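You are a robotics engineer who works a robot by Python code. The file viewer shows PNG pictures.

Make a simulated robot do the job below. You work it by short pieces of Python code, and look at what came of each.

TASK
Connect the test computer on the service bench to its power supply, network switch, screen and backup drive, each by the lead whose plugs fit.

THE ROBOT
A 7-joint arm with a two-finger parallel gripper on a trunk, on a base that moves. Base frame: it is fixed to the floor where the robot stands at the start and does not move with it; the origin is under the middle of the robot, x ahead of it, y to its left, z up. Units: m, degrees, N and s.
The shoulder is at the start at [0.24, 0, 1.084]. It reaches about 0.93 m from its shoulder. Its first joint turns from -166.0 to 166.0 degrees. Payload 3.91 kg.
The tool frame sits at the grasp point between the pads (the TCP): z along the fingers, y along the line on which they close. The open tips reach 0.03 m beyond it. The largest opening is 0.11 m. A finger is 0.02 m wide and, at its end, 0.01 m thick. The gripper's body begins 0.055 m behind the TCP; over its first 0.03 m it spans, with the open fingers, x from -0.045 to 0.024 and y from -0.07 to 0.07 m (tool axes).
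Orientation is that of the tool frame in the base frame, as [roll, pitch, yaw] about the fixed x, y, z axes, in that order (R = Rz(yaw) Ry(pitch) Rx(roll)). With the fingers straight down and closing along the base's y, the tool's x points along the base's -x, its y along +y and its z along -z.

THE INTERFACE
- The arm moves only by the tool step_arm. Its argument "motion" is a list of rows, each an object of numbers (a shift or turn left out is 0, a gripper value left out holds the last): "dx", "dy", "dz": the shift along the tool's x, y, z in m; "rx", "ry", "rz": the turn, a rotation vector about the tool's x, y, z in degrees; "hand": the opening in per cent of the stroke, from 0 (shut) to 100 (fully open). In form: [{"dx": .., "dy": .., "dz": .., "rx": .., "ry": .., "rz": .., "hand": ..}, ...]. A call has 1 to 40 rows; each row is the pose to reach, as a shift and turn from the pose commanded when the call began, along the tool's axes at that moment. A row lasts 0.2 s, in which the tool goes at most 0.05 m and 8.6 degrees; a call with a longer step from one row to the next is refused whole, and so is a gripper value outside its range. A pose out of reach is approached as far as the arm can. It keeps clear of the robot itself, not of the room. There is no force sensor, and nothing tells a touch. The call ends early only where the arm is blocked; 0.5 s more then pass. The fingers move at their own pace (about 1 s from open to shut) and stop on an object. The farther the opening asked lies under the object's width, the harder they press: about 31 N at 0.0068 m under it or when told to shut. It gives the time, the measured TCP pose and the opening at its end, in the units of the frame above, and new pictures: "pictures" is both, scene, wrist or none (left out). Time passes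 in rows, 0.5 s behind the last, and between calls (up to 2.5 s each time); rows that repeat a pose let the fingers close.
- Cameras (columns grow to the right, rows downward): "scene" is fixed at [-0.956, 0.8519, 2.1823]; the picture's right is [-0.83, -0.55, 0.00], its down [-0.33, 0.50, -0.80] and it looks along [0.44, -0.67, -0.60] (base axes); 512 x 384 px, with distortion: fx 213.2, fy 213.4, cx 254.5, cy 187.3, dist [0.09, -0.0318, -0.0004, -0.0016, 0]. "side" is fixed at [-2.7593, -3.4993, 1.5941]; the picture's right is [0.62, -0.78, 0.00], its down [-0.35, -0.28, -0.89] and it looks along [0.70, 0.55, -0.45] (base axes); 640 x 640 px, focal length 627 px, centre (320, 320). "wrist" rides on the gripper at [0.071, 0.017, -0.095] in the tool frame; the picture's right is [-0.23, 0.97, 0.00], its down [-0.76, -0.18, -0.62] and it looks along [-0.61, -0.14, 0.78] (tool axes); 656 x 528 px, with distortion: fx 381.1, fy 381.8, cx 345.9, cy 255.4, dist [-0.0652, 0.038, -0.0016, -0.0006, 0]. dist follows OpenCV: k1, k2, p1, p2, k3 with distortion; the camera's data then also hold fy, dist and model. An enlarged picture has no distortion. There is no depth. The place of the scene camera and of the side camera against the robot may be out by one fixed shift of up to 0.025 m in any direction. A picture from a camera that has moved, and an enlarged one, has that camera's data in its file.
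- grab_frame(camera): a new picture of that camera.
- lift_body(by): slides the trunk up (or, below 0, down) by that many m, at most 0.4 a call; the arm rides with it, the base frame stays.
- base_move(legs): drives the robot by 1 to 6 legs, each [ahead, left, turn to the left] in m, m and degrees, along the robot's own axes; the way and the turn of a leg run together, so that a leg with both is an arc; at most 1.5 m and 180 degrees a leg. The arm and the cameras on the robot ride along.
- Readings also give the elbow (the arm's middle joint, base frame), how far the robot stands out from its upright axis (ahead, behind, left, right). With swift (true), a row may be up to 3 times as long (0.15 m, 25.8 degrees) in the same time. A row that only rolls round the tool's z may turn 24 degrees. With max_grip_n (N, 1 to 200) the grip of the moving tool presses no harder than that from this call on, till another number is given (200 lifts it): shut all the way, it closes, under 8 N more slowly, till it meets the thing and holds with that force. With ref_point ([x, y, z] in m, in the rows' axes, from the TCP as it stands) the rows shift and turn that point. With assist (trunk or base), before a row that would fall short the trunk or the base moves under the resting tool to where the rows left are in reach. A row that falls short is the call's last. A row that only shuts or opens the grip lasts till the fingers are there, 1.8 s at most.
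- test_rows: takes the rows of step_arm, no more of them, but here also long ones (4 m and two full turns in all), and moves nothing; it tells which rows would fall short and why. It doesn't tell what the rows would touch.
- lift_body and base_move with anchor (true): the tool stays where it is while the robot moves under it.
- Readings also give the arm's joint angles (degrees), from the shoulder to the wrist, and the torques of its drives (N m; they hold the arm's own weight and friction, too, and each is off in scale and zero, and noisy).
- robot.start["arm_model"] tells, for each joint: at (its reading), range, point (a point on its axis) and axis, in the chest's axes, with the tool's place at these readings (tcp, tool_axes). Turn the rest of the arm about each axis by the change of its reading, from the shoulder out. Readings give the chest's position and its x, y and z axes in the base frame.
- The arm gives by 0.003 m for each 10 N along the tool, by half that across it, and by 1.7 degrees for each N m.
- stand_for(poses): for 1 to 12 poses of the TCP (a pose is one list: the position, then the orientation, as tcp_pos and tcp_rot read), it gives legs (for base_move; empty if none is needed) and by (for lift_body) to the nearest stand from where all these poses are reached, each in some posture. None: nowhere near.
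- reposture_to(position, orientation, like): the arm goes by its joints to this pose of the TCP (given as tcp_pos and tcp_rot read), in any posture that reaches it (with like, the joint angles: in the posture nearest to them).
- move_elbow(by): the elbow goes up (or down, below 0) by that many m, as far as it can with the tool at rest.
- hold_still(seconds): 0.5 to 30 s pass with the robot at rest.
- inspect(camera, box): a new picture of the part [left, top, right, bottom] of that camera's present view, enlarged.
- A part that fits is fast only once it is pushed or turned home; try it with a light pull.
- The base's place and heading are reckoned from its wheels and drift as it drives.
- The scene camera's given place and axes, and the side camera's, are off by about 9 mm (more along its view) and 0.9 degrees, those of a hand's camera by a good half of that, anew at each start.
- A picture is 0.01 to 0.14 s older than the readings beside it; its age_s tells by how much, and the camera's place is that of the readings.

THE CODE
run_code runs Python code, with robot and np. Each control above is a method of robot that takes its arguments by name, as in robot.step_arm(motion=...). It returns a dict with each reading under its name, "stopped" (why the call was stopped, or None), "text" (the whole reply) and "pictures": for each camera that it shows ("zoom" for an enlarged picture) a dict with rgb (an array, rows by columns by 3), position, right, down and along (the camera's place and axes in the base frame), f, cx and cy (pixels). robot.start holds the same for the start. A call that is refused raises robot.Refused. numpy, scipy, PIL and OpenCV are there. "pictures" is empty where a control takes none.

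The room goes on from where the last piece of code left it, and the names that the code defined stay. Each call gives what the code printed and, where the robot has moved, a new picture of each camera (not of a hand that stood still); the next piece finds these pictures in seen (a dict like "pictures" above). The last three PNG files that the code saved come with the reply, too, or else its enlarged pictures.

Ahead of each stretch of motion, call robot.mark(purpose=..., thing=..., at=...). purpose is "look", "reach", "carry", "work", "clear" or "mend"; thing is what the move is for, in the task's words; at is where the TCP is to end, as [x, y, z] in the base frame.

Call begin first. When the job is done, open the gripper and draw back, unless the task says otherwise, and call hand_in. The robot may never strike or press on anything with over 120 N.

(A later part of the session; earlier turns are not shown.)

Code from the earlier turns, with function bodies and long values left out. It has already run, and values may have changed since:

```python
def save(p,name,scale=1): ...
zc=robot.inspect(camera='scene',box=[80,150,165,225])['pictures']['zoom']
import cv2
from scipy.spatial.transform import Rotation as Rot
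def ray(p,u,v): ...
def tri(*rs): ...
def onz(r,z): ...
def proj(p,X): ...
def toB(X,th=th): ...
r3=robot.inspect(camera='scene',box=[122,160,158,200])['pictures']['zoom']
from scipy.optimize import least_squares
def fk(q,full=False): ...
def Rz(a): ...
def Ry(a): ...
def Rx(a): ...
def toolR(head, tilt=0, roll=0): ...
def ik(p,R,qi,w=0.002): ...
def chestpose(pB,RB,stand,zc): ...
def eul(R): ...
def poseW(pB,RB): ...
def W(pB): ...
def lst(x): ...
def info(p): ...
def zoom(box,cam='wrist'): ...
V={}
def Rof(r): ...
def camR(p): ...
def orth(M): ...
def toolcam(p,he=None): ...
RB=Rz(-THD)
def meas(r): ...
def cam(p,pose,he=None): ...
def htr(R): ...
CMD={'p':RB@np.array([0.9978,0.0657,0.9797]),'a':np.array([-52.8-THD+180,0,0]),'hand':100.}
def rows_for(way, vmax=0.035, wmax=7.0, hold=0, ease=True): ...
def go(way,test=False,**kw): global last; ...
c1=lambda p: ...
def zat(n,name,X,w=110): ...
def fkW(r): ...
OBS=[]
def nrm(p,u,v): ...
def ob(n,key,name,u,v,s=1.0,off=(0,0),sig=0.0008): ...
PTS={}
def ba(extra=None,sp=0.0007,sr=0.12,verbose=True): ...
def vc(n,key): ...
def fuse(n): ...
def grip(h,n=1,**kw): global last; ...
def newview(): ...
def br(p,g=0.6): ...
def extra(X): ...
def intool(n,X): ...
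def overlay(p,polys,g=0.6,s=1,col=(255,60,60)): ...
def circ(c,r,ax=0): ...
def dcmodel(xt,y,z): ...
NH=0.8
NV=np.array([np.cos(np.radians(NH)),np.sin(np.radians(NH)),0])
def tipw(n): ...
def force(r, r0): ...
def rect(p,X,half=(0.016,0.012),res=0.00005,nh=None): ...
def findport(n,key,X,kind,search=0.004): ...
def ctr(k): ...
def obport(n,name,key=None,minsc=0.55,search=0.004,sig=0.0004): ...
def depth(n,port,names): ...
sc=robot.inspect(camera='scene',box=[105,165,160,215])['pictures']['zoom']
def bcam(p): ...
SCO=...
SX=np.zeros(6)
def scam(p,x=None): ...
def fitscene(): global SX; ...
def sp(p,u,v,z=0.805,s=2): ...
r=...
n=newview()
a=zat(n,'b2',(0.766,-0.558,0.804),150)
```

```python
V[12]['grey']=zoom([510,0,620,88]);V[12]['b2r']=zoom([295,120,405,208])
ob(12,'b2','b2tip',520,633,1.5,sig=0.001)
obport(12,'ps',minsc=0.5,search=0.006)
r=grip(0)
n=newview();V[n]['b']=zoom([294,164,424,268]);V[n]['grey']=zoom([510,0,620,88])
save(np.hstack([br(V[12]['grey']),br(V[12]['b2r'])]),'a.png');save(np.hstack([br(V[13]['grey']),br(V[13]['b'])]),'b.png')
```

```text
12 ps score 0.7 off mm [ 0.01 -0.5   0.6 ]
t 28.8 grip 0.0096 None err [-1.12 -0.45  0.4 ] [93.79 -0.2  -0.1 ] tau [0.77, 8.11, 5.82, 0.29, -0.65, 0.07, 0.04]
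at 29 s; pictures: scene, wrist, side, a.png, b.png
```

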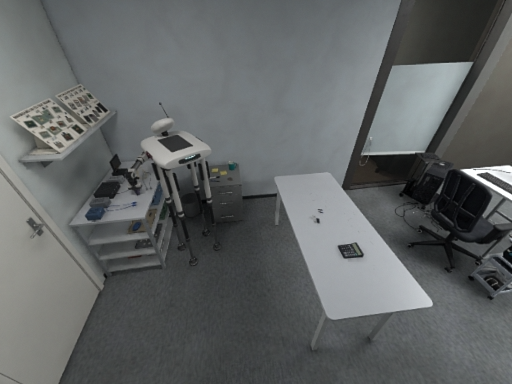

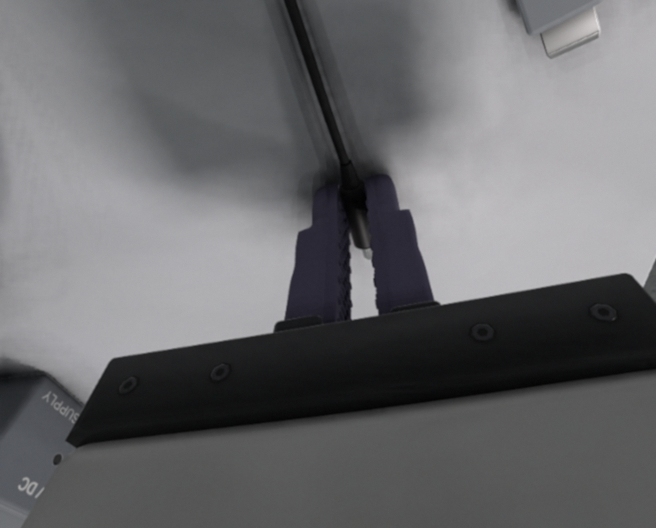

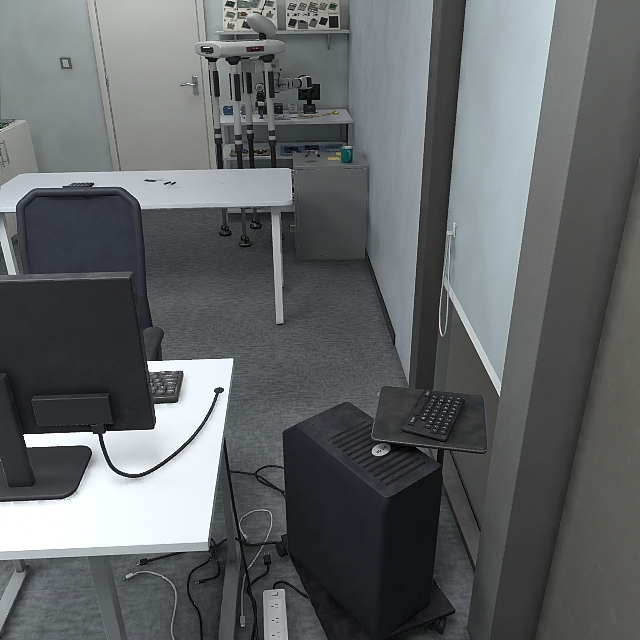

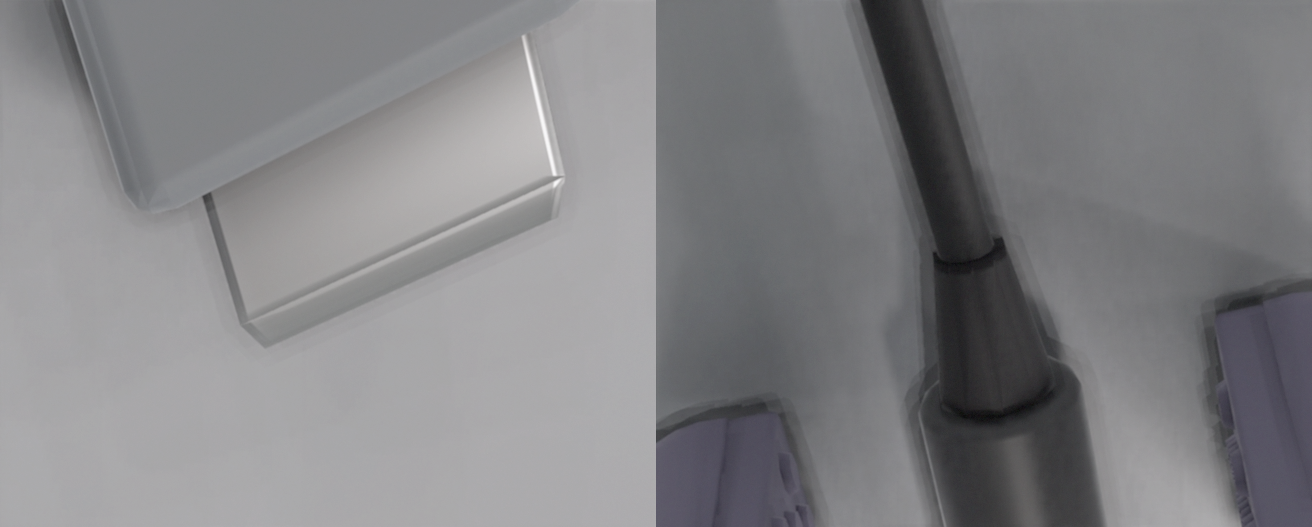

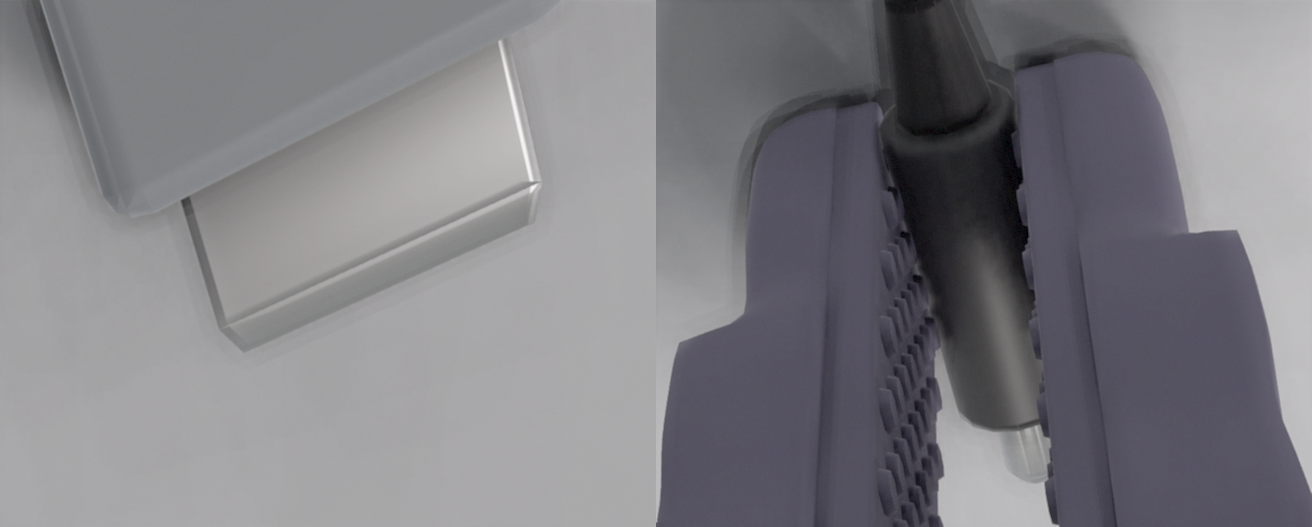

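```python
ob(12,'grey','g1',266,348);ob(13,'grey','g1',243,352);ob(12,'grey','g2',557,219);ob(13,'grey','g2',533,223)
ob(12,'b2r','b2rl',933,253,off=(656,0));ob(12,'b2r','b2rr',1002,238,off=(656,0))
obport(13,'ps',minsc=0.5,search=0.006)
OBS[:]=[o for o in OBS if o[1]!='g2']
ba(extra=extra,verbose=['ps','cDC','cLAN','b2tip','b2rl','b1tip','g1'])
zt=PTS['b2tip'][2]
Xt=onz(ray(vc(13,'b'),1037-656,483),zt);T_=intool(13,Xt);print('tip top',T_)
print('first plug was',intool(4,onz(ray(vc(4,'b1'),356,444),PTS['b1tip'][2])))
TIP=T_+[0.0005,0.0006,0.001];print(TIP)
robot.mark(purpose='carry',thing='power lead plug to the power supply port',at=lst(W(PTS['ps']+[-0.017,0,0.025])))
tg=PTS['ps']-0.015*NV-toolR(NH)@TIP+[0,-0.0015,0.0003];print(tg)
r=go([(CMD['p']+[0.006,0.006,0.022],(88,0,0),0),((0.85,-0.485,0.868),(45,0,0),0),(tg-NV*0.025+[0,-0.003,0.001],(8,0,0),0),(tg,(NH,0,0),0)],hold=1)
n=newview();V[n]['port']=zoom([310,215,420,303])
save(br(V[n]['port']),'a.png',1.5)
```

```text
13 ps score 0.86 off mm [ 0.01 -0.85 -0.05]
he [ 0.0795  0.0135 -0.1072] [0.0148 0.05   0.3837 0.2743 0.431 ] sd [0.6691 0.547  0.8429 0.1572 0.201  0.1893] cost 38.1207350188736 nobs 106
 view 1 [-0.09  0.52 -0.04 -0.06  0.02 -0.02]
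 view 2 [-0.08 -0.53  0.19  0.11 -0.11 -0.03]
 view 3 [ 0.69  0.31  0.25  0.04  0.02 -0.08]
 view 4 [-0.03 -0.12 -0.33 -0.    0.02  0.  ]
 view 5 [-0.02  0.57  0.26  0.01 -0.01 -0.  ]
 view 6 [ 0.63 -0.28  0.05  0.05 -0.   -0.05]
 view 7 [-0.09 -0.33  0.71 -0.05 -0.   -0.06]
 view 8 [-0.22  0.26 -0.4   0.    0.01  0.03]
 view 9 [ 0.43  0.11 -0.3   0.04 -0.    0.03]
 view 10 [-0.65  0.12 -0.24 -0.02  0.01 -0.01]
 view 11 [-0.28 -0.17 -0.19 -0.01  0.01  0.03]
 view 12 [-0.1  -0.47 -0.05 -0.1   0.06  0.08]
 view 13 [-0.19  0.01  0.08  0.01 -0.02  0.05]
  b1tip [ 0.8051 -0.5389  0.8067] [0.42 0.92 1.5 ] 0.5
  b2rl [ 0.7704 -0.5873  0.8025] [0.38 0.65 1.39] 1.9
  b2tip [ 0.7661 -0.5424  0.8078] [0.43 0.88 1.36] 2.3
  cDC [ 0.9753 -0.563   0.8352] [0.76 0.39 1.12] 0.6
  cLAN [ 0.976  -0.6088  0.8349] [0.59 0.43 1.09] 0.3
  g1 [ 0.6981 -0.613   0.8089] [0.75 0.81 1.56] 1.7
  ps [ 0.9745 -0.4377  0.835 ] [1.32 1.14 1.32] 0.7
tip top [-0.0253  0.      0.022 ]
first plug was [-0.0252 -0.0008  0.0233]
[-0.0248  0.0006  0.023 ]
[ 0.9348 -0.4404  0.8583]
rows 18 t 32.7 stopped None | cmd [ 0.9348 -0.4404  0.8583] [0.8 0.  0. ] | err mm [2.26 0.53 0.5 ] ang [ 0.89  0.5  -0.2 ] | grip 0.0096
  q [-38.2, 89.2, -92.0, 86.6, 88.8, -88.0, 67.1] tau [0.61, 11.72, 6.87, 1.23, 0.12, 0.01, 0.1] chest z 1.0826
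at 33 s; pictures: scene, wrist, side, a.png
```

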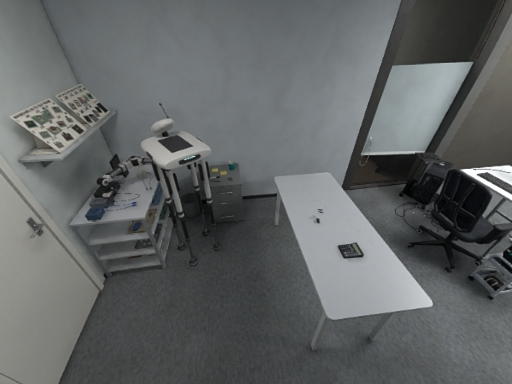

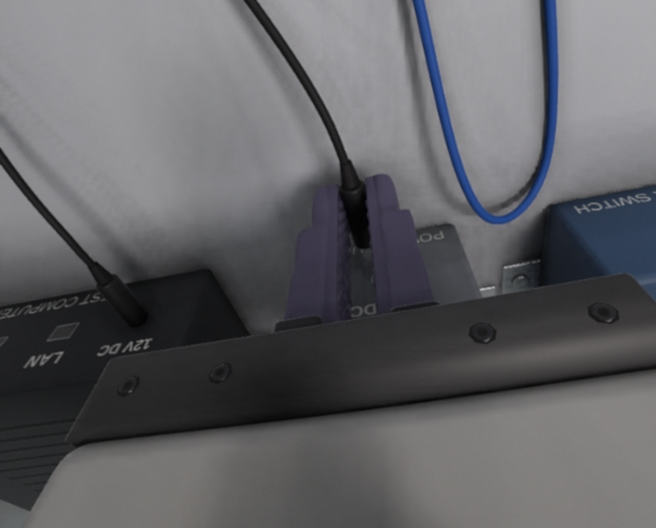

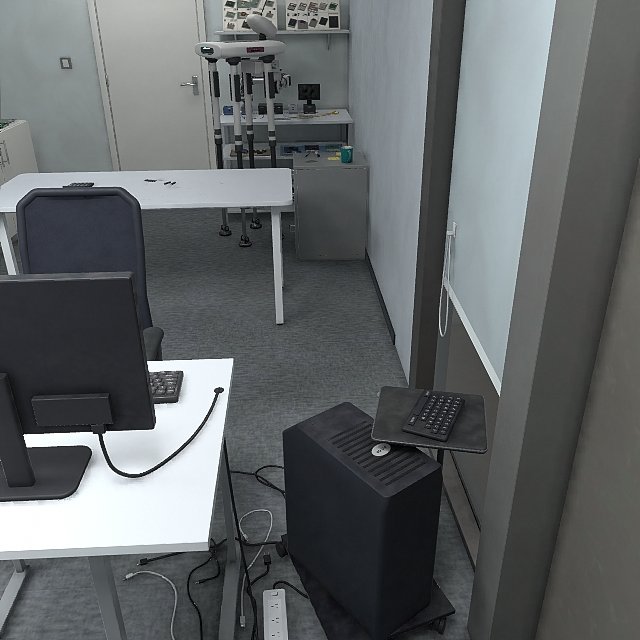

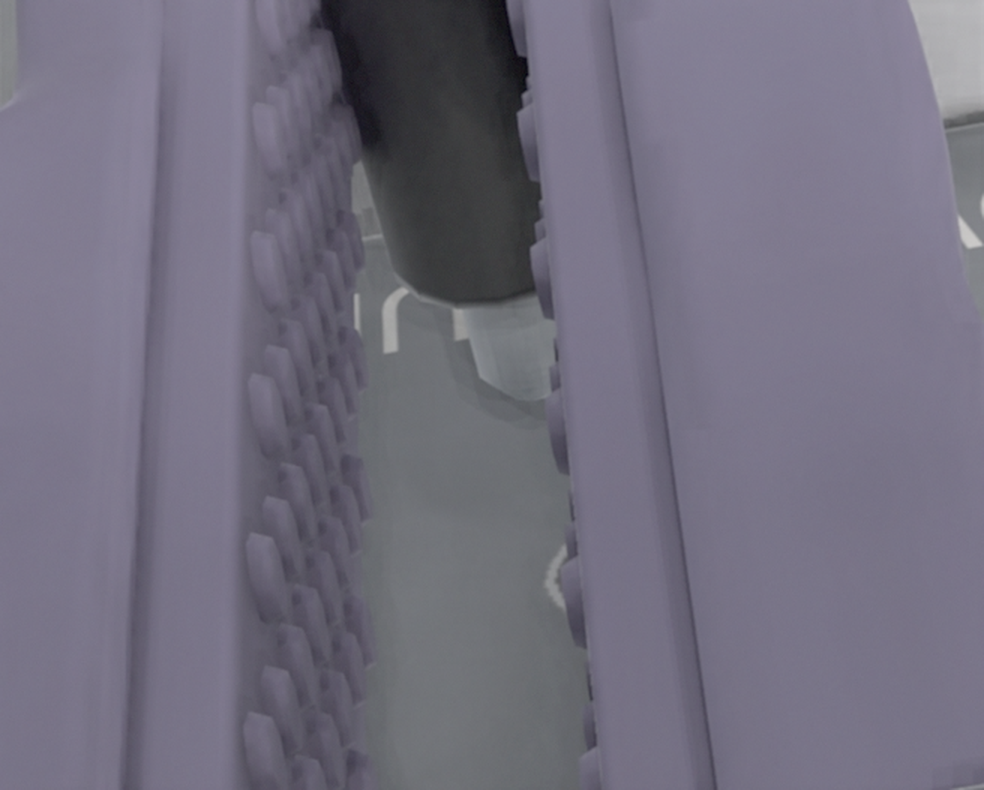

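```python
OBS[:]=[o for o in OBS if not(o[0]==12 and o[1].startswith('b2'))]
obport(14,'cLAN')
a=zat(14,'txt',PTS['t2']+[0,-0.004,-0.006]);V[14]['sw']=zoom([546,170,656,258])
save(np.hstack([br(a),br(V[14]['sw'])]),'a.png',1.3)
ba(extra=extra,verbose=['ps','cDC','cLAN','b2tip','b2rl','b1tip','b1rl','g1'])
for n_,key,uv in ((4,'b1',(356,444)),(13,'b',(1037-656,483))):
    print(intool(n_,onz(ray(vc(n_,key),*uv),PTS['b1tip'][2])))
```

```text
14 cLAN score 0.95 off mm [ 0.   -0.15  0.4 ]
he [ 0.0795  0.0134 -0.1072] [0.0171 0.0796 0.3844 0.2748 0.4231] sd [0.6587 0.5195 0.8366 0.1588 0.1885 0.1696] cost 14.77630112002142 nobs 104
 view 1 [ 0.13  0.4  -0.24 -0.02  0.01 -0.  ]
 view 2 [ 0.07 -0.65  0.42  0.03 -0.04 -0.01]
 view 3 [ 0.72  0.26  0.18  0.    0.02 -0.05]
 view 4 [-0.06 -0.14 -0.52 -0.01  0.    0.  ]
 view 5 [-0.06  0.55  0.35  0.01 -0.02  0.02]
 view 6 [ 0.64 -0.3   0.09  0.05 -0.   -0.05]
 view 7 [-0.08 -0.35  0.75 -0.05 -0.   -0.06]
 view 8 [-0.21  0.24 -0.37  0.    0.01  0.03]
 view 9 [ 0.44  0.09 -0.27  0.04 -0.    0.03]
 view 10 [-0.64  0.1  -0.2  -0.03  0.01 -0.01]
 view 11 [-0.28 -0.19 -0.15 -0.01  0.    0.03]
 view 12 [-0.37 -0.21 -0.11 -0.02  0.02  0.01]
 view 13 [-0.23  0.1   0.25  0.01 -0.03  0.04]
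 view 14 [-0.06  0.1  -0.19  0.02  0.   -0.  ]
  b1rl [ 0.8104 -0.5854  0.805 ] [0.39 0.75 1.91] 0.5
  b1tip [ 0.8053 -0.5383  0.8057] [0.41 1.07 1.75] 0.5
  b2rl [ 0.7709 -0.5883  0.8047] [0.42 0.74 1.79] 0.8
  b2tip [ 0.7657 -0.5412  0.8059] [0.48 1.06 1.69] 0.5
  cDC [ 0.9754 -0.563   0.8352] [0.64 0.38 1.01] 0.5
  cLAN [ 0.976  -0.6088  0.835 ] [0.48 0.4  0.97] 0.3
  g1 [ 0.6989 -0.6134  0.8108] [0.77 0.76 1.59] 0.5
  ps [ 0.9743 -0.4377  0.8352] [1.26 1.19 1.32] 0.2
[-0.0258 -0.0009  0.024 ]
[-0.0271 -0.0002  0.0242]
at 33 s; pictures: a.png
```

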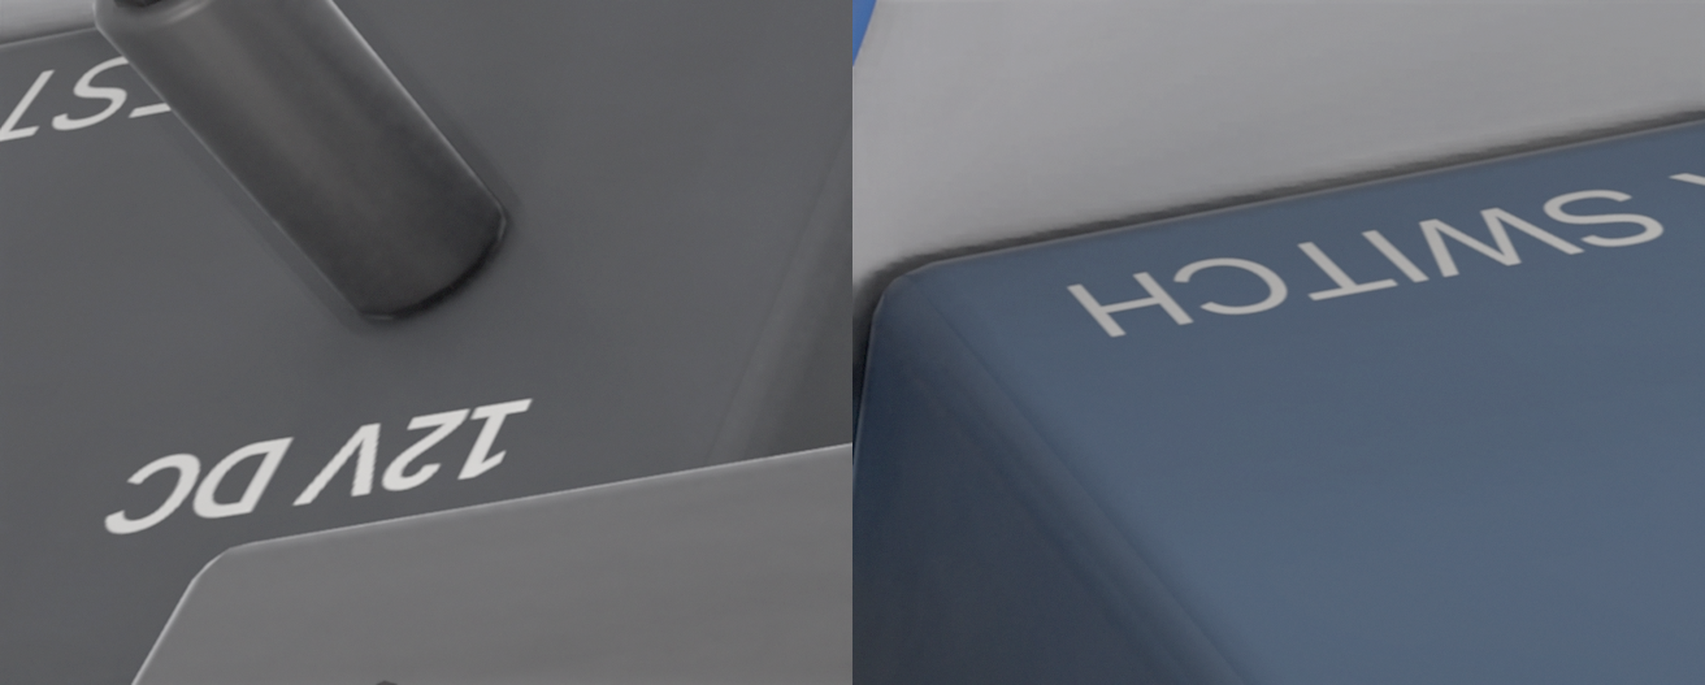

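```python
ob(14,'txt','t1',533,399,1.3);ob(14,'txt','t2',402,415,1.3)
def extra(X):
    e=[(X['b1rl'][2]-X['b1rr'][2])/0.0005,(X['b2rl'][2]-X['b2rr'][2])/0.0005,(X['b1tip'][2]-X['b2tip'][2])/0.001,(X['b1rl'][2]-X['b2rl'][2])/0.001,(X['b1rl'][2]-X['b1tip'][2])/0.002]
    a,b=X['cDC'],X['cUSB']
    for k in ('ps','sw','bk','scr','cLAN','cVID'):
        if k in X:
            L=a+(b-a)*(X[k][1]-a[1])/(b[1]-a[1]);s=0.0002 if k[0]=='c' else 0.0007
            e+=[(X[k][0]-L[0])/s,(X[k][2]-L[2])/s]
    return e
Xe=(lambda o,d:o+d*((PTS['ps']-o)@NV)/(d@NV))(*ray(vc(14,'port'),546/1.5,582/1.5))
Xc=Xe+Rz(NH)@[0,0.00385,0]+[0,0,-0.0005];print(Xc-PTS['ps'])
ob(14,'port','ps',*proj(vc(14,'port'),Xc)[0],sig=0.0015)
ba(extra=extra,verbose=['ps','cDC','cLAN','cUSB'])
TIP=np.array([-0.0267,0.0003,0.0253])
def showdc(n,key,port):
    p,R=V[n]['fit']
    m=[(p+M@R.T,(60,255,60)) for M in dcmodel(*TIP)]
    ring=circ((0,0,0),0.00385)@Rz(NH).T+PTS[port]
    ghost=circ((0,0,0),0.00275)@Rz(NH).T+tipw(n)+NV*((PTS[port]-tipw(n))@NV)
    save(overlay(vc(n,key),m+[ring,(ghost,(80,160,255))],s=1.5),'a.png')
    print('resid',(PTS[port]-tipw(n))*1e3,htr(R))
showdc(14,'port','ps')
```

```text
[ 0.     -0.0001 -0.0004]
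he [ 0.0795  0.0134 -0.1073] [0.0463 0.0608 0.3648 0.2774 0.4276] sd [0.6264 0.4614 0.8323 0.1499 0.168  0.1668] cost 18.515941766172787 nobs 107
 view 1 [ 0.1   0.51 -0.32 -0.02  0.01  0.01]
 view 2 [ 0.06 -0.69  0.47  0.04 -0.04 -0.02]
 view 3 [ 0.72  0.22  0.23  0.    0.02 -0.05]
 view 4 [-0.07 -0.18 -0.48 -0.01  0.   -0.  ]
 view 5 [-0.07  0.54  0.36  0.01 -0.02  0.03]
 view 6 [ 0.65 -0.3   0.1   0.05 -0.01 -0.05]
 view 7 [-0.09 -0.34  0.74 -0.05 -0.   -0.05]
 view 8 [-0.22  0.24 -0.38 -0.    0.01  0.03]
 view 9 [ 0.44  0.09 -0.28  0.04 -0.    0.04]
 view 10 [-0.64  0.1  -0.22 -0.03  0.01 -0.  ]
 view 11 [-0.28 -0.19 -0.16 -0.01  0.    0.04]
 view 12 [-0.38 -0.23 -0.16 -0.02  0.03  0.01]
 view 13 [-0.23  0.09  0.21  0.01 -0.02  0.04]
 view 14 [ 0.02  0.13 -0.12  0.04  0.01 -0.04]
  cDC [ 0.9754 -0.563   0.8351] [0.56 0.38 0.96] 0.5
  cLAN [ 0.9759 -0.6088  0.8351] [0.47 0.4  0.96] 0.4
  cUSB [ 0.9767 -0.7006  0.835 ] [0.5  0.55 1.01] 0.3
  ps [ 0.9742 -0.4377  0.8352] [0.91 0.59 1.01] 0.3
resid [11.2808  1.9736  2.1489] [ 0.843   0.5031 -0.21  ]
at 33 s; pictures: a.png
```

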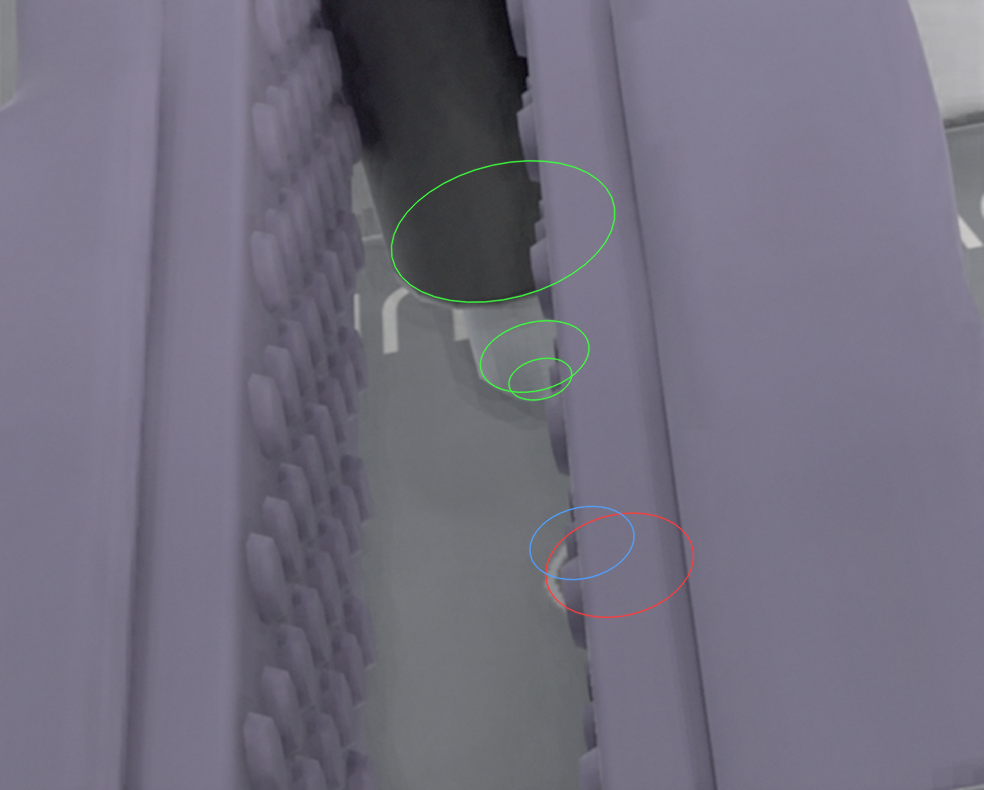

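```python
TIP[1]=0.0
d=PTS['ps']-tipw(14)+[0,0,-0.0002];gap=d@NV;lat=d-gap*NV
p0=CMD['p']+lat
robot.mark(purpose='work',thing='push the power plug into the power supply',at=lst(W(p0+NV*(gap+0.01))))
r=go([(p0+NV*(gap-0.005),None,0),(p0+NV*(gap+0.0035),None,0)],vmax=0.005)
n=newview();print(force(r,V[14]['r']));V[n]['port']=zoom([310,190,420,278])
obport(n,'cLAN');ba(extra=extra,verbose=False);showdc(n,'port','ps')
```

```text
rows 5 t 34.0 stopped None | cmd [ 0.9495 -0.4381  0.8602] [0.8 0.  0. ] | err mm [-0.29  0.81  0.25] ang [ 0.99 -0.   -0.2 ] | grip 0.0096
  q [-39.7, 89.0, -91.5, 82.6, 89.2, -88.5, 64.5] tau [0.33, 12.41, 7.02, 0.08, -0.27, -0.04, 0.01] chest z 1.0827
[ 1.4 -0.5  0.6]
   15 cLAN score 0.91 off mm [ 0.   -0.35 -0.1 ]
resid [-1.8807 -0.3429  0.3055] [ 0.9913 -0.005  -0.1378]
at 34 s; pictures: scene, wrist, side, a.png
```

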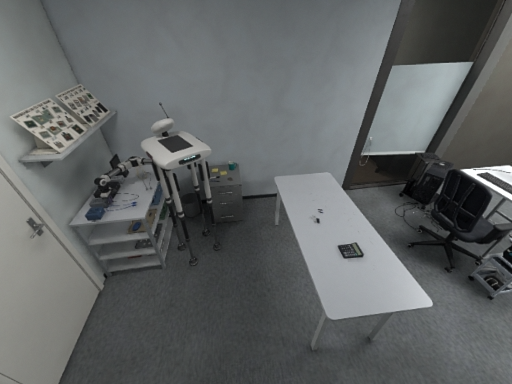

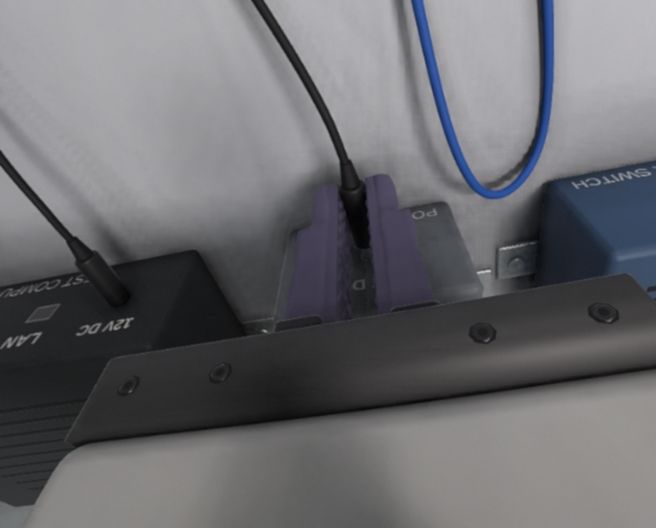

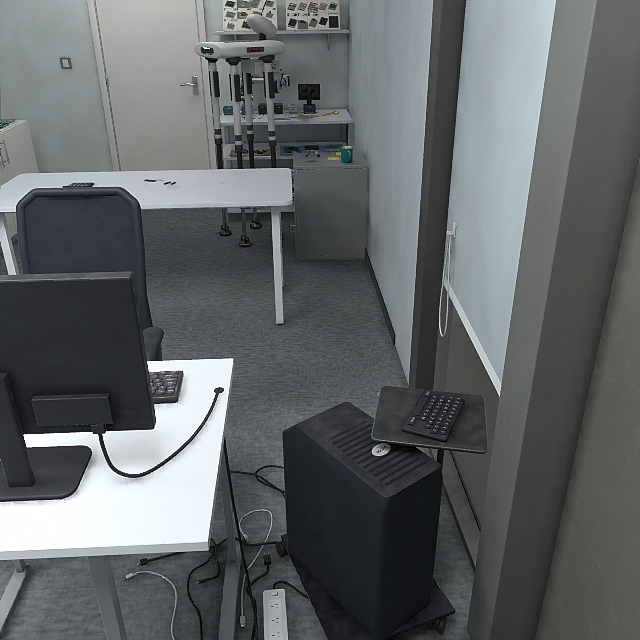

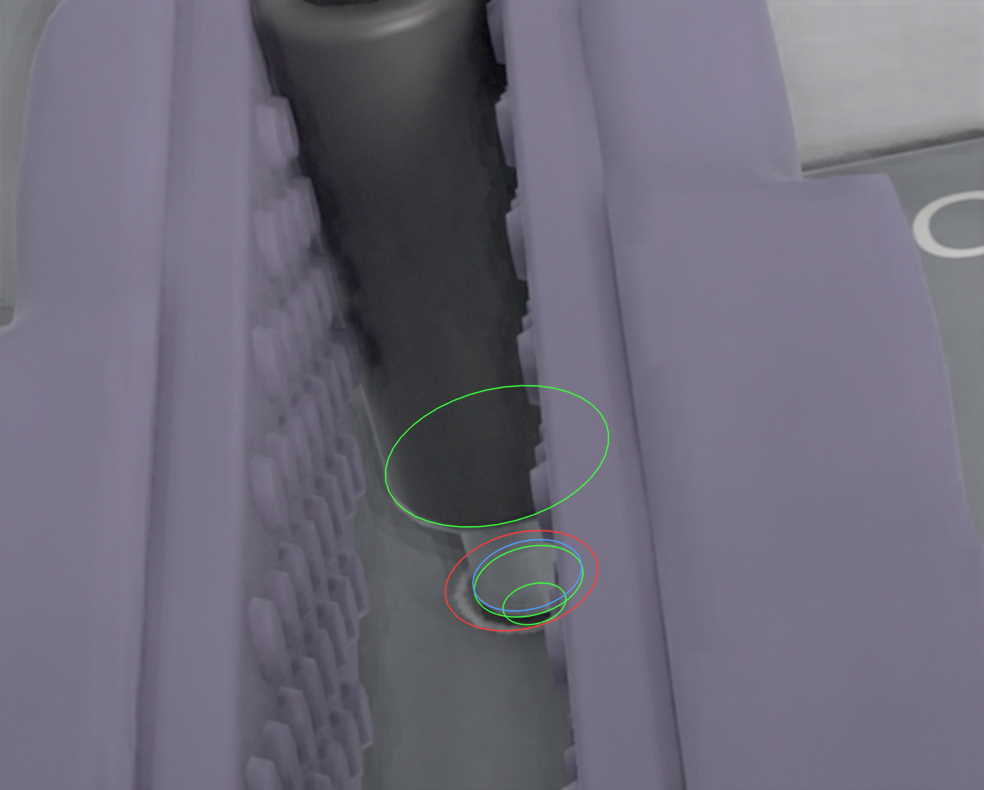

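```python
r=go([(CMD['p']+NV*0.0128,None,0)],vmax=0.004,hold=0)
n=newview();print(force(r,V[14]['r']));depth(n,'ps',('cLAN',))
V[n]['port']=zoom([310,190,420,278])
```

```text
rows 5 t 35.1 stopped None | cmd [ 0.9623 -0.4379  0.8602] [0.8 0.  0. ] | err mm [-3.88  0.7   1.15] ang [ 1.09 -0.6  -0.1 ] | grip 0.0096
  q [-40.8, 88.8, -91.2, 79.7, 89.6, -89.1, 62.5] tau [2.98, 14.52, 7.73, -3.78, -2.8, 1.16, 0.05] chest z 1.083
[13.5 -0.5 -0.6]
   16 cLAN score 0.93 off mm [-0.01  0.4   0.65]
view 16 depth mm 9.81 resid [-9.8  -0.61  0.07] fit-cmd [-4.7   0.29  0.51]
at 35 s; pictures: scene, wrist, side, 127_zoom.png, 128_zoom.png
```

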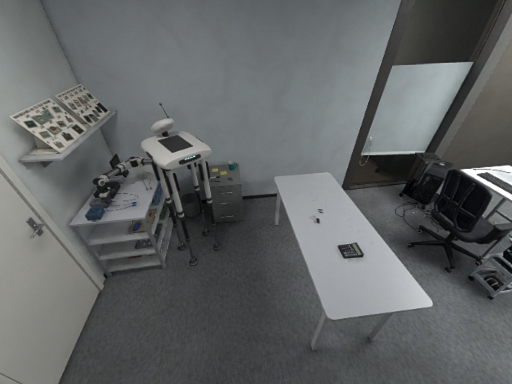

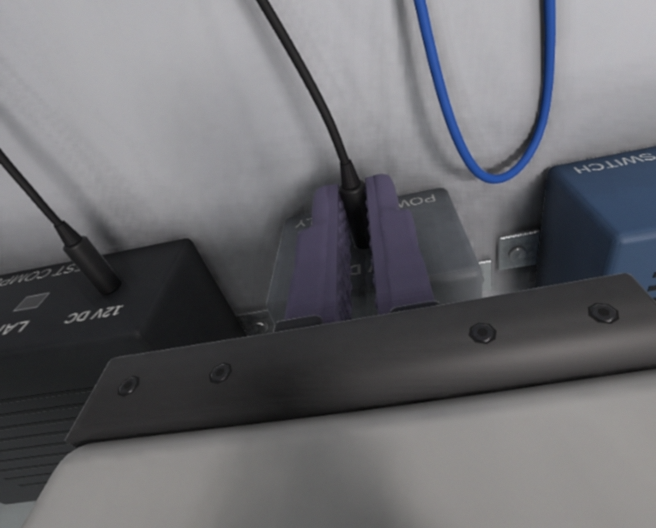

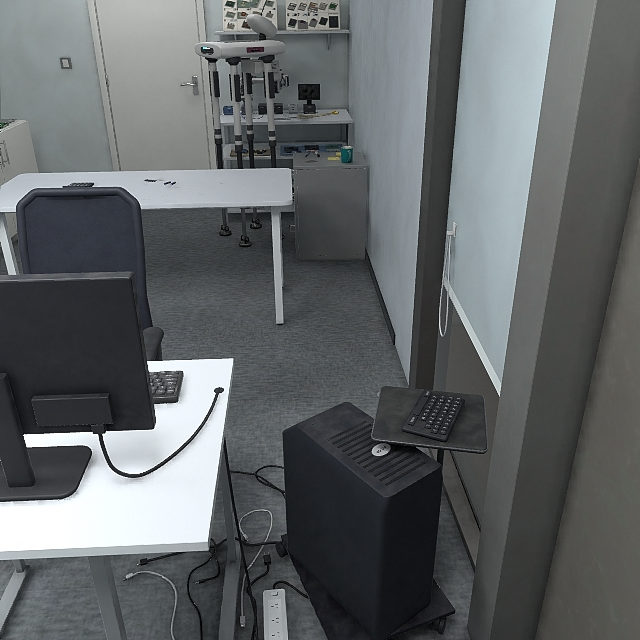

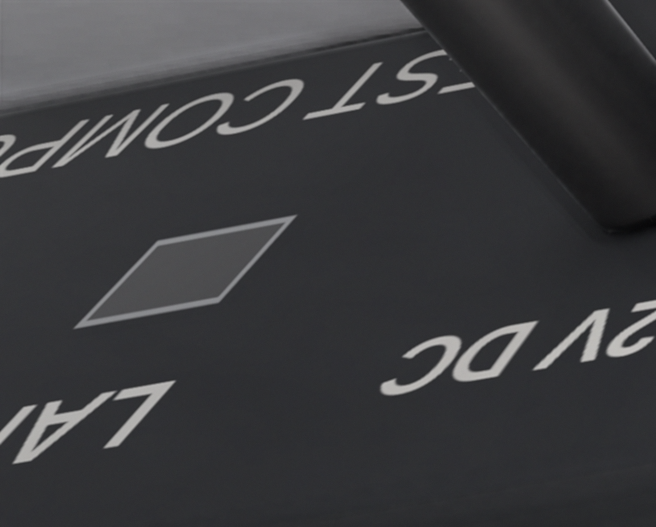

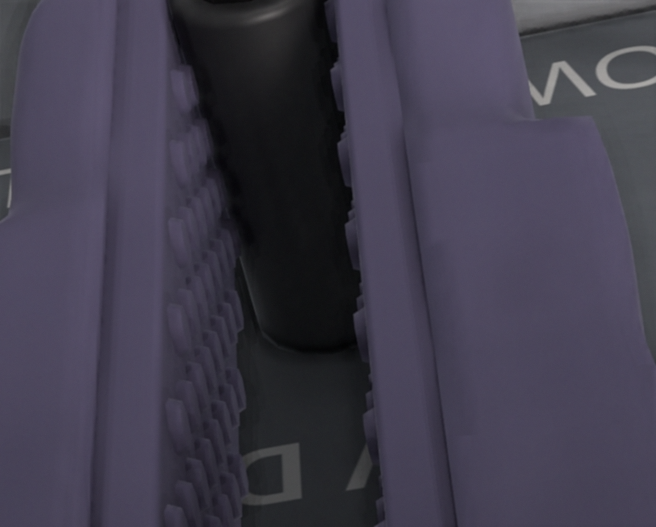

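```python
r=go([(CMD['p']-NV*0.0064,None,0)],vmax=0.004,hold=0)
n=newview();print(force(r,V[14]['r']));depth(n,'ps',('cLAN',))
V[n]['port']=zoom([310,190,420,278])
sc=robot.inspect(camera='scene',box=[100,155,165,220])['pictures']['zoom'];save(sc,'b.png',2)
save(np.hstack([br(V[16]['port']),br(V[n]['port'])]),'a.png')
```

```text
rows 3 t 35.9 stopped None | cmd [ 0.9559 -0.438   0.8602] [0.8 0.  0. ] | err mm [2.24 0.77 0.85] ang [ 0.99  0.2  -0.1 ] | grip 0.0096
  q [-40.4, 88.8, -91.2, 80.8, 88.9, -88.7, 63.3] tau [1.76, 11.91, 7.4, 0.45, -0.11, -0.38, 0.06] chest z 1.0828
[ 0.2 -1.9  1. ]
   17 cLAN score 0.93 off mm [-0.    0.35 -0.1 ]
view 17 depth mm 9.69 resid [-9.68 -0.6  -0.04] fit-cmd [1.28 0.43 0.22]
at 36 s; pictures: scene, wrist, side, b.png, a.png
```

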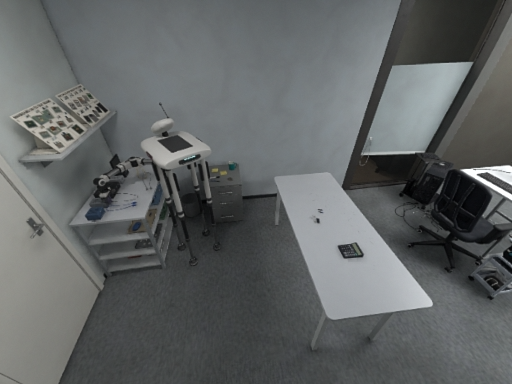

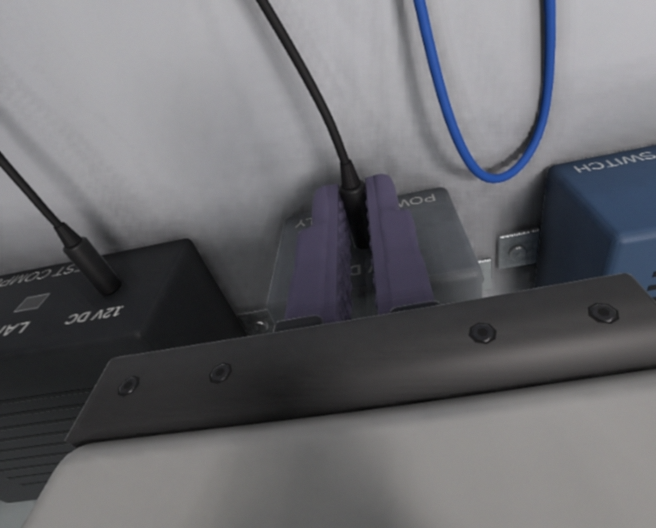

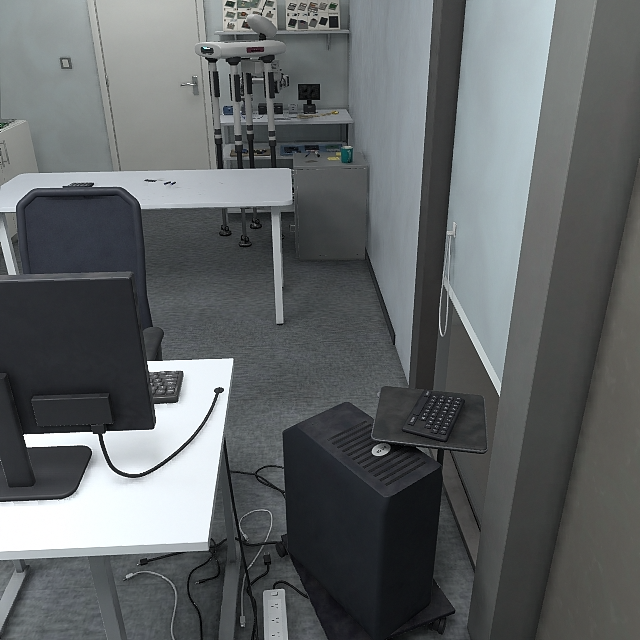

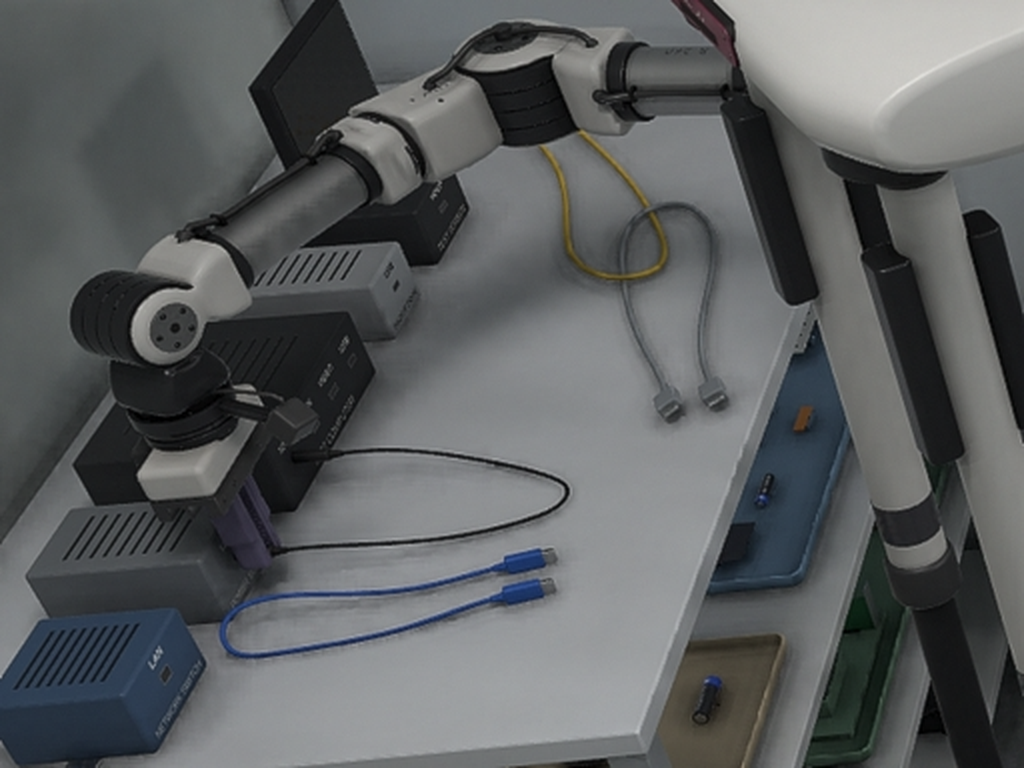

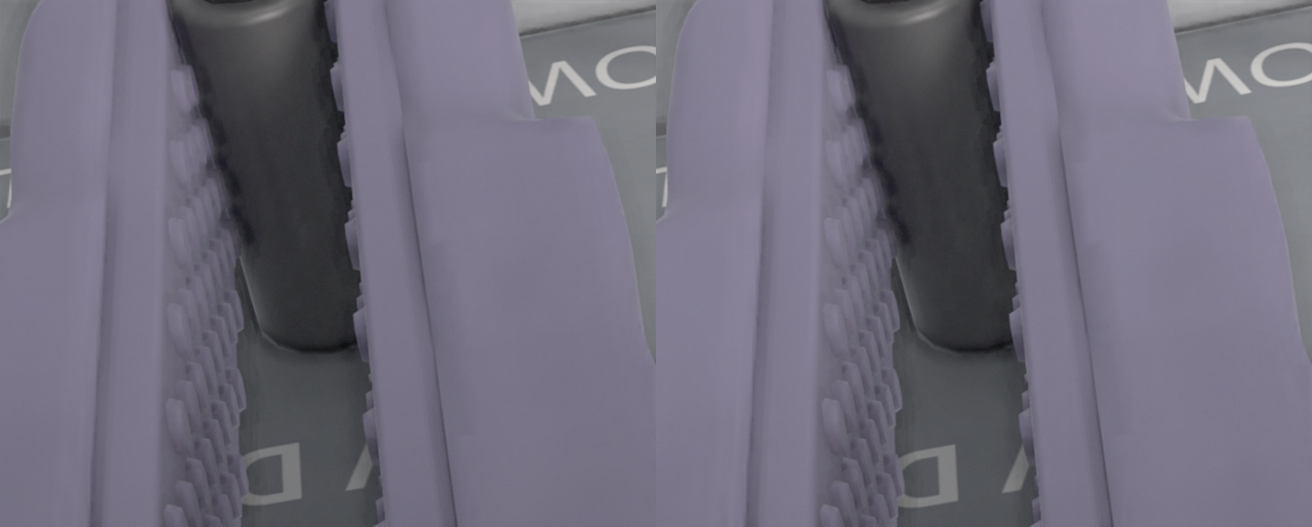

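```python
def trace(p,uvs,z=0.804):
    P=np.array([sp(p,*uv,z) for uv in uvs]);return P,np.linalg.norm(np.diff(P,axis=0),axis=1).sum()
Y,Ly=trace(r3,[(376,86),(412,122),(445,165),(464,215),(468,280),(480,325),(520,350),(560,355),(610,343),(628,315),(620,275),(598,237),(560,190),(515,140),(477,100),(444,66)])
G,Lg=trace(r3,[(643,578),(628,535),(600,480),(572,420),(560,355),(562,290),(595,250),(645,237),(690,255),(710,300),(700,380),(688,460),(703,520),(712,560)])
Bl,Lb=trace(sc,[(555,555),(495,569),(440,583),(380,592),(300,595),(250,601),(224,630),(235,652),(275,655),(340,643),(420,623),(495,600),(555,586)],0.807)
K,Lk=trace(sc,[(295,457),(400,451),(500,465),(567,490),(530,520),(420,543),(275,550)],0.81)
print(Ly,Lg,Lb,Lk);print(Bl[[0,1,6,-2,-1]])
def topview(p,name,z=0.804,box=(0.6,1.15,-1.3,-0.2),res=0.001):
    us=np.arange(box[1],box[0],-res);vs=np.arange(box[3],box[2],-res)
    G_=np.stack(np.broadcast_arrays(us[:,None],vs[None,:],z),-1)
    c=(G_-p['position'])@camR(p)
    im=cv2.remap(p['rgb'],(c[...,0]/c[...,2]*p['f']+p['cx']-0.5).astype(np.float32),(c[...,1]/c[...,2]*p['f']+p['cy']-0.5).astype(np.float32),cv2.INTER_CUBIC)
    im=np.ascontiguousarray(im)
    for u in np.arange(np.ceil(box[0]*20)/20,box[1],0.05):
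        i=int(round((box[1]-u)/res));cv2.line(im,(0,i),(8,i),(255,0,0));cv2.putText(im,'%.2f'%u,(10,i+4),0,0.4,(255,0,0))
    for v in np.arange(np.ceil(box[2]*20)/20,box[3],0.05):
        j=int(round((box[3]-v)/res));cv2.line(im,(j,0),(j,8),(255,0,0));cv2.putText(im,'%.2f'%-v,(j-14,22),0,0.4,(255,0,0))
    save(im,name)
topview(scam(zc),'a.png');topview(scam(sc),'b.png')
yz=robot.inspect(camera='side',box=[322,102,344,124])['pictures']['zoom'];save(yz,'c.png',1.5);print(info(yz))
```

```text
0.8179020343862822 0.759416039556457 0.52795511311587 0.4971204752134148
[[ 0.7422 -0.4388  0.807 ]
 [ 0.7851 -0.4271  0.807 ]
 [ 0.9728 -0.3788  0.807 ]
 [ 0.7734 -0.3878  0.807 ]
 [ 0.7311 -0.3991  0.807 ]]
{'position': array([-2.7593, -3.4993,  1.5941]), 'right': array([ 0.621 , -0.7838,  0.    ]), 'down': array([-0.352 , -0.2789, -0.8935]), 'along': array([ 0.7003,  0.5549, -0.4491]), 'f': 10029.2, 'cx': 112.0, 'cy': 3632.0, 'age_s': 0.094, 'rgb': (640, 640, 3)}
at 36 s; pictures: a.png, b.png, c.png
```

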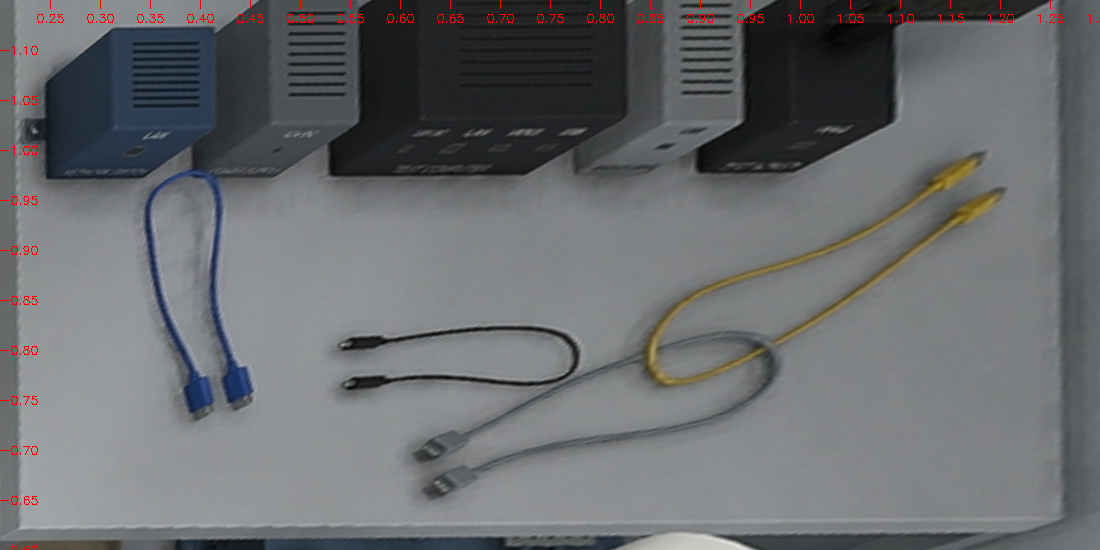

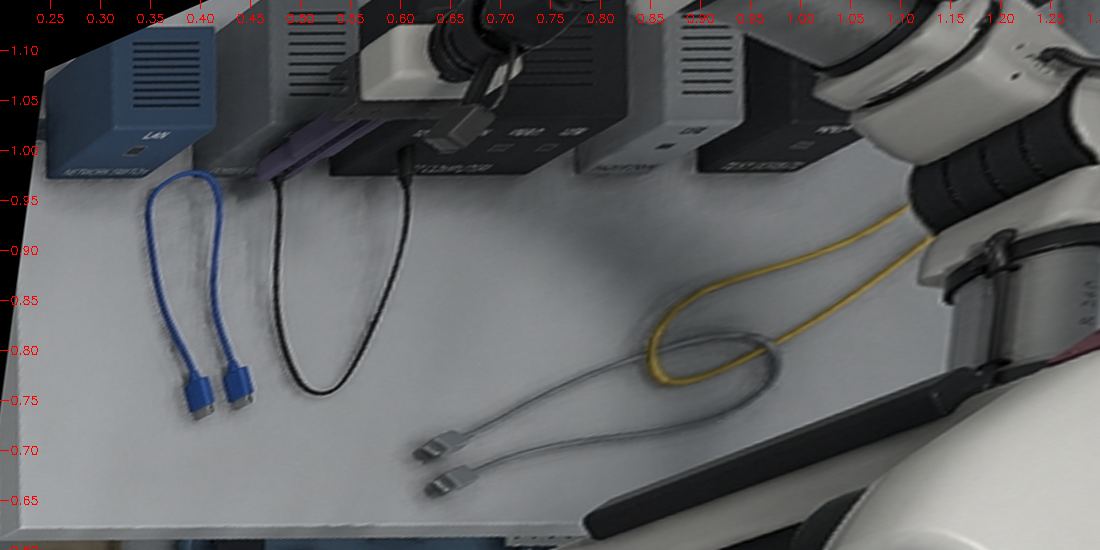

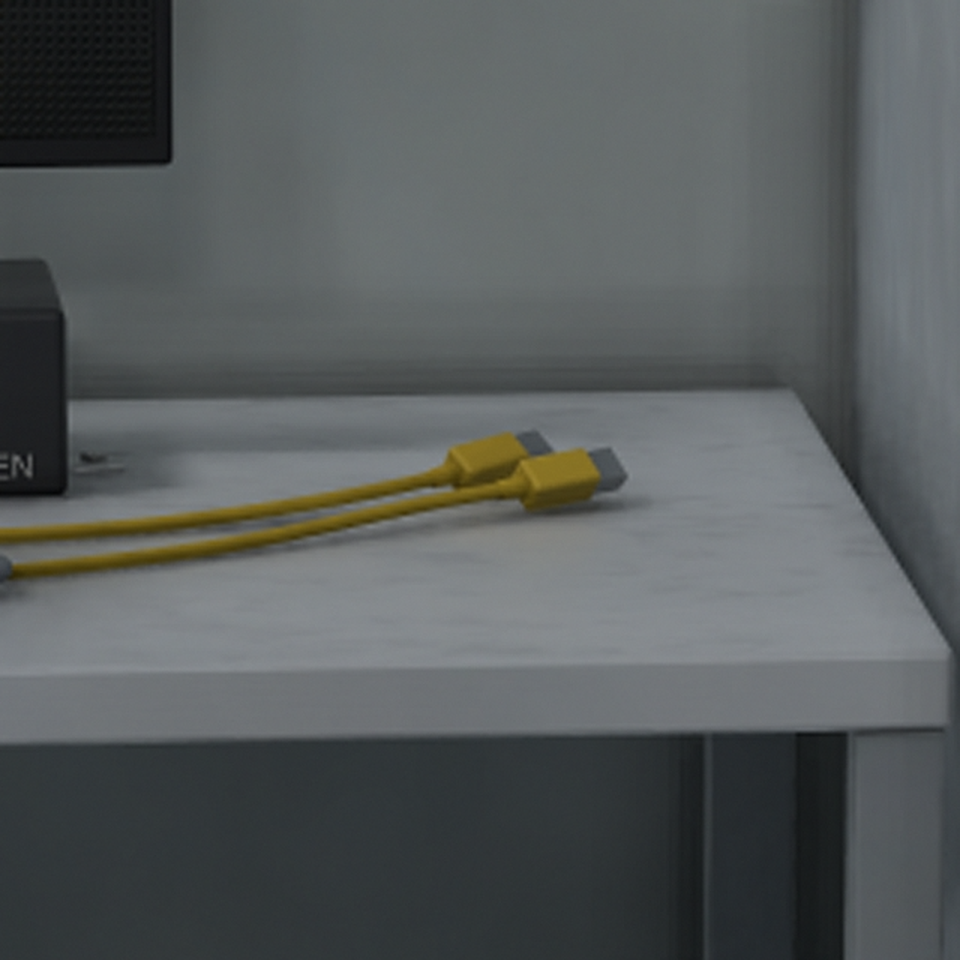

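```python
robot.mark(purpose='clear',thing='power plug in the power supply',at=lst(W(CMD['p']+[-0.005,0,0.03])))
r=go([(CMD['p']+NV*0.0015,None,26)],hold=1)
robot.mark(purpose='reach',thing='network lead, plug for the switch',at=lst(W((0.973,-1.147,0.83))))
Rg=toolR(-54,18);pg=np.array([0.979,-1.155,0.807])-Rg@[0,0,0.025+0.06]
way=[(CMD['p']+[-0.006,0,0.024],(1,0,0),26),((0.90,-0.52,0.915),(-5,2,0),30),((0.87,-0.85,0.93),(-30,10,0),36),(pg+[-0.035,0.07,0.02],(-50,17,0),40),(pg,(-54,18,0),40)]
print(pg);go(way,test=True,vmax=0.042)
```

```text
rows 3 t 37.5 stopped None | cmd [ 0.9574 -0.4379  0.8602] [0.8 0.  0. ] | err mm [ 0.98 -0.66  1.05] ang [ 0.99  0.2  -0.1 ] | grip 0.0284
  q [-40.4, 88.8, -91.2, 80.5, 88.9, -88.7, 63.0] tau [-0.27, 12.15, 6.75, 1.21, 0.24, 0.01, 0.05] chest z 1.0829
[ 0.9636 -1.1338  0.8878]
22 every row is in reach
at 38 s; pictures: scene, wrist, side
```

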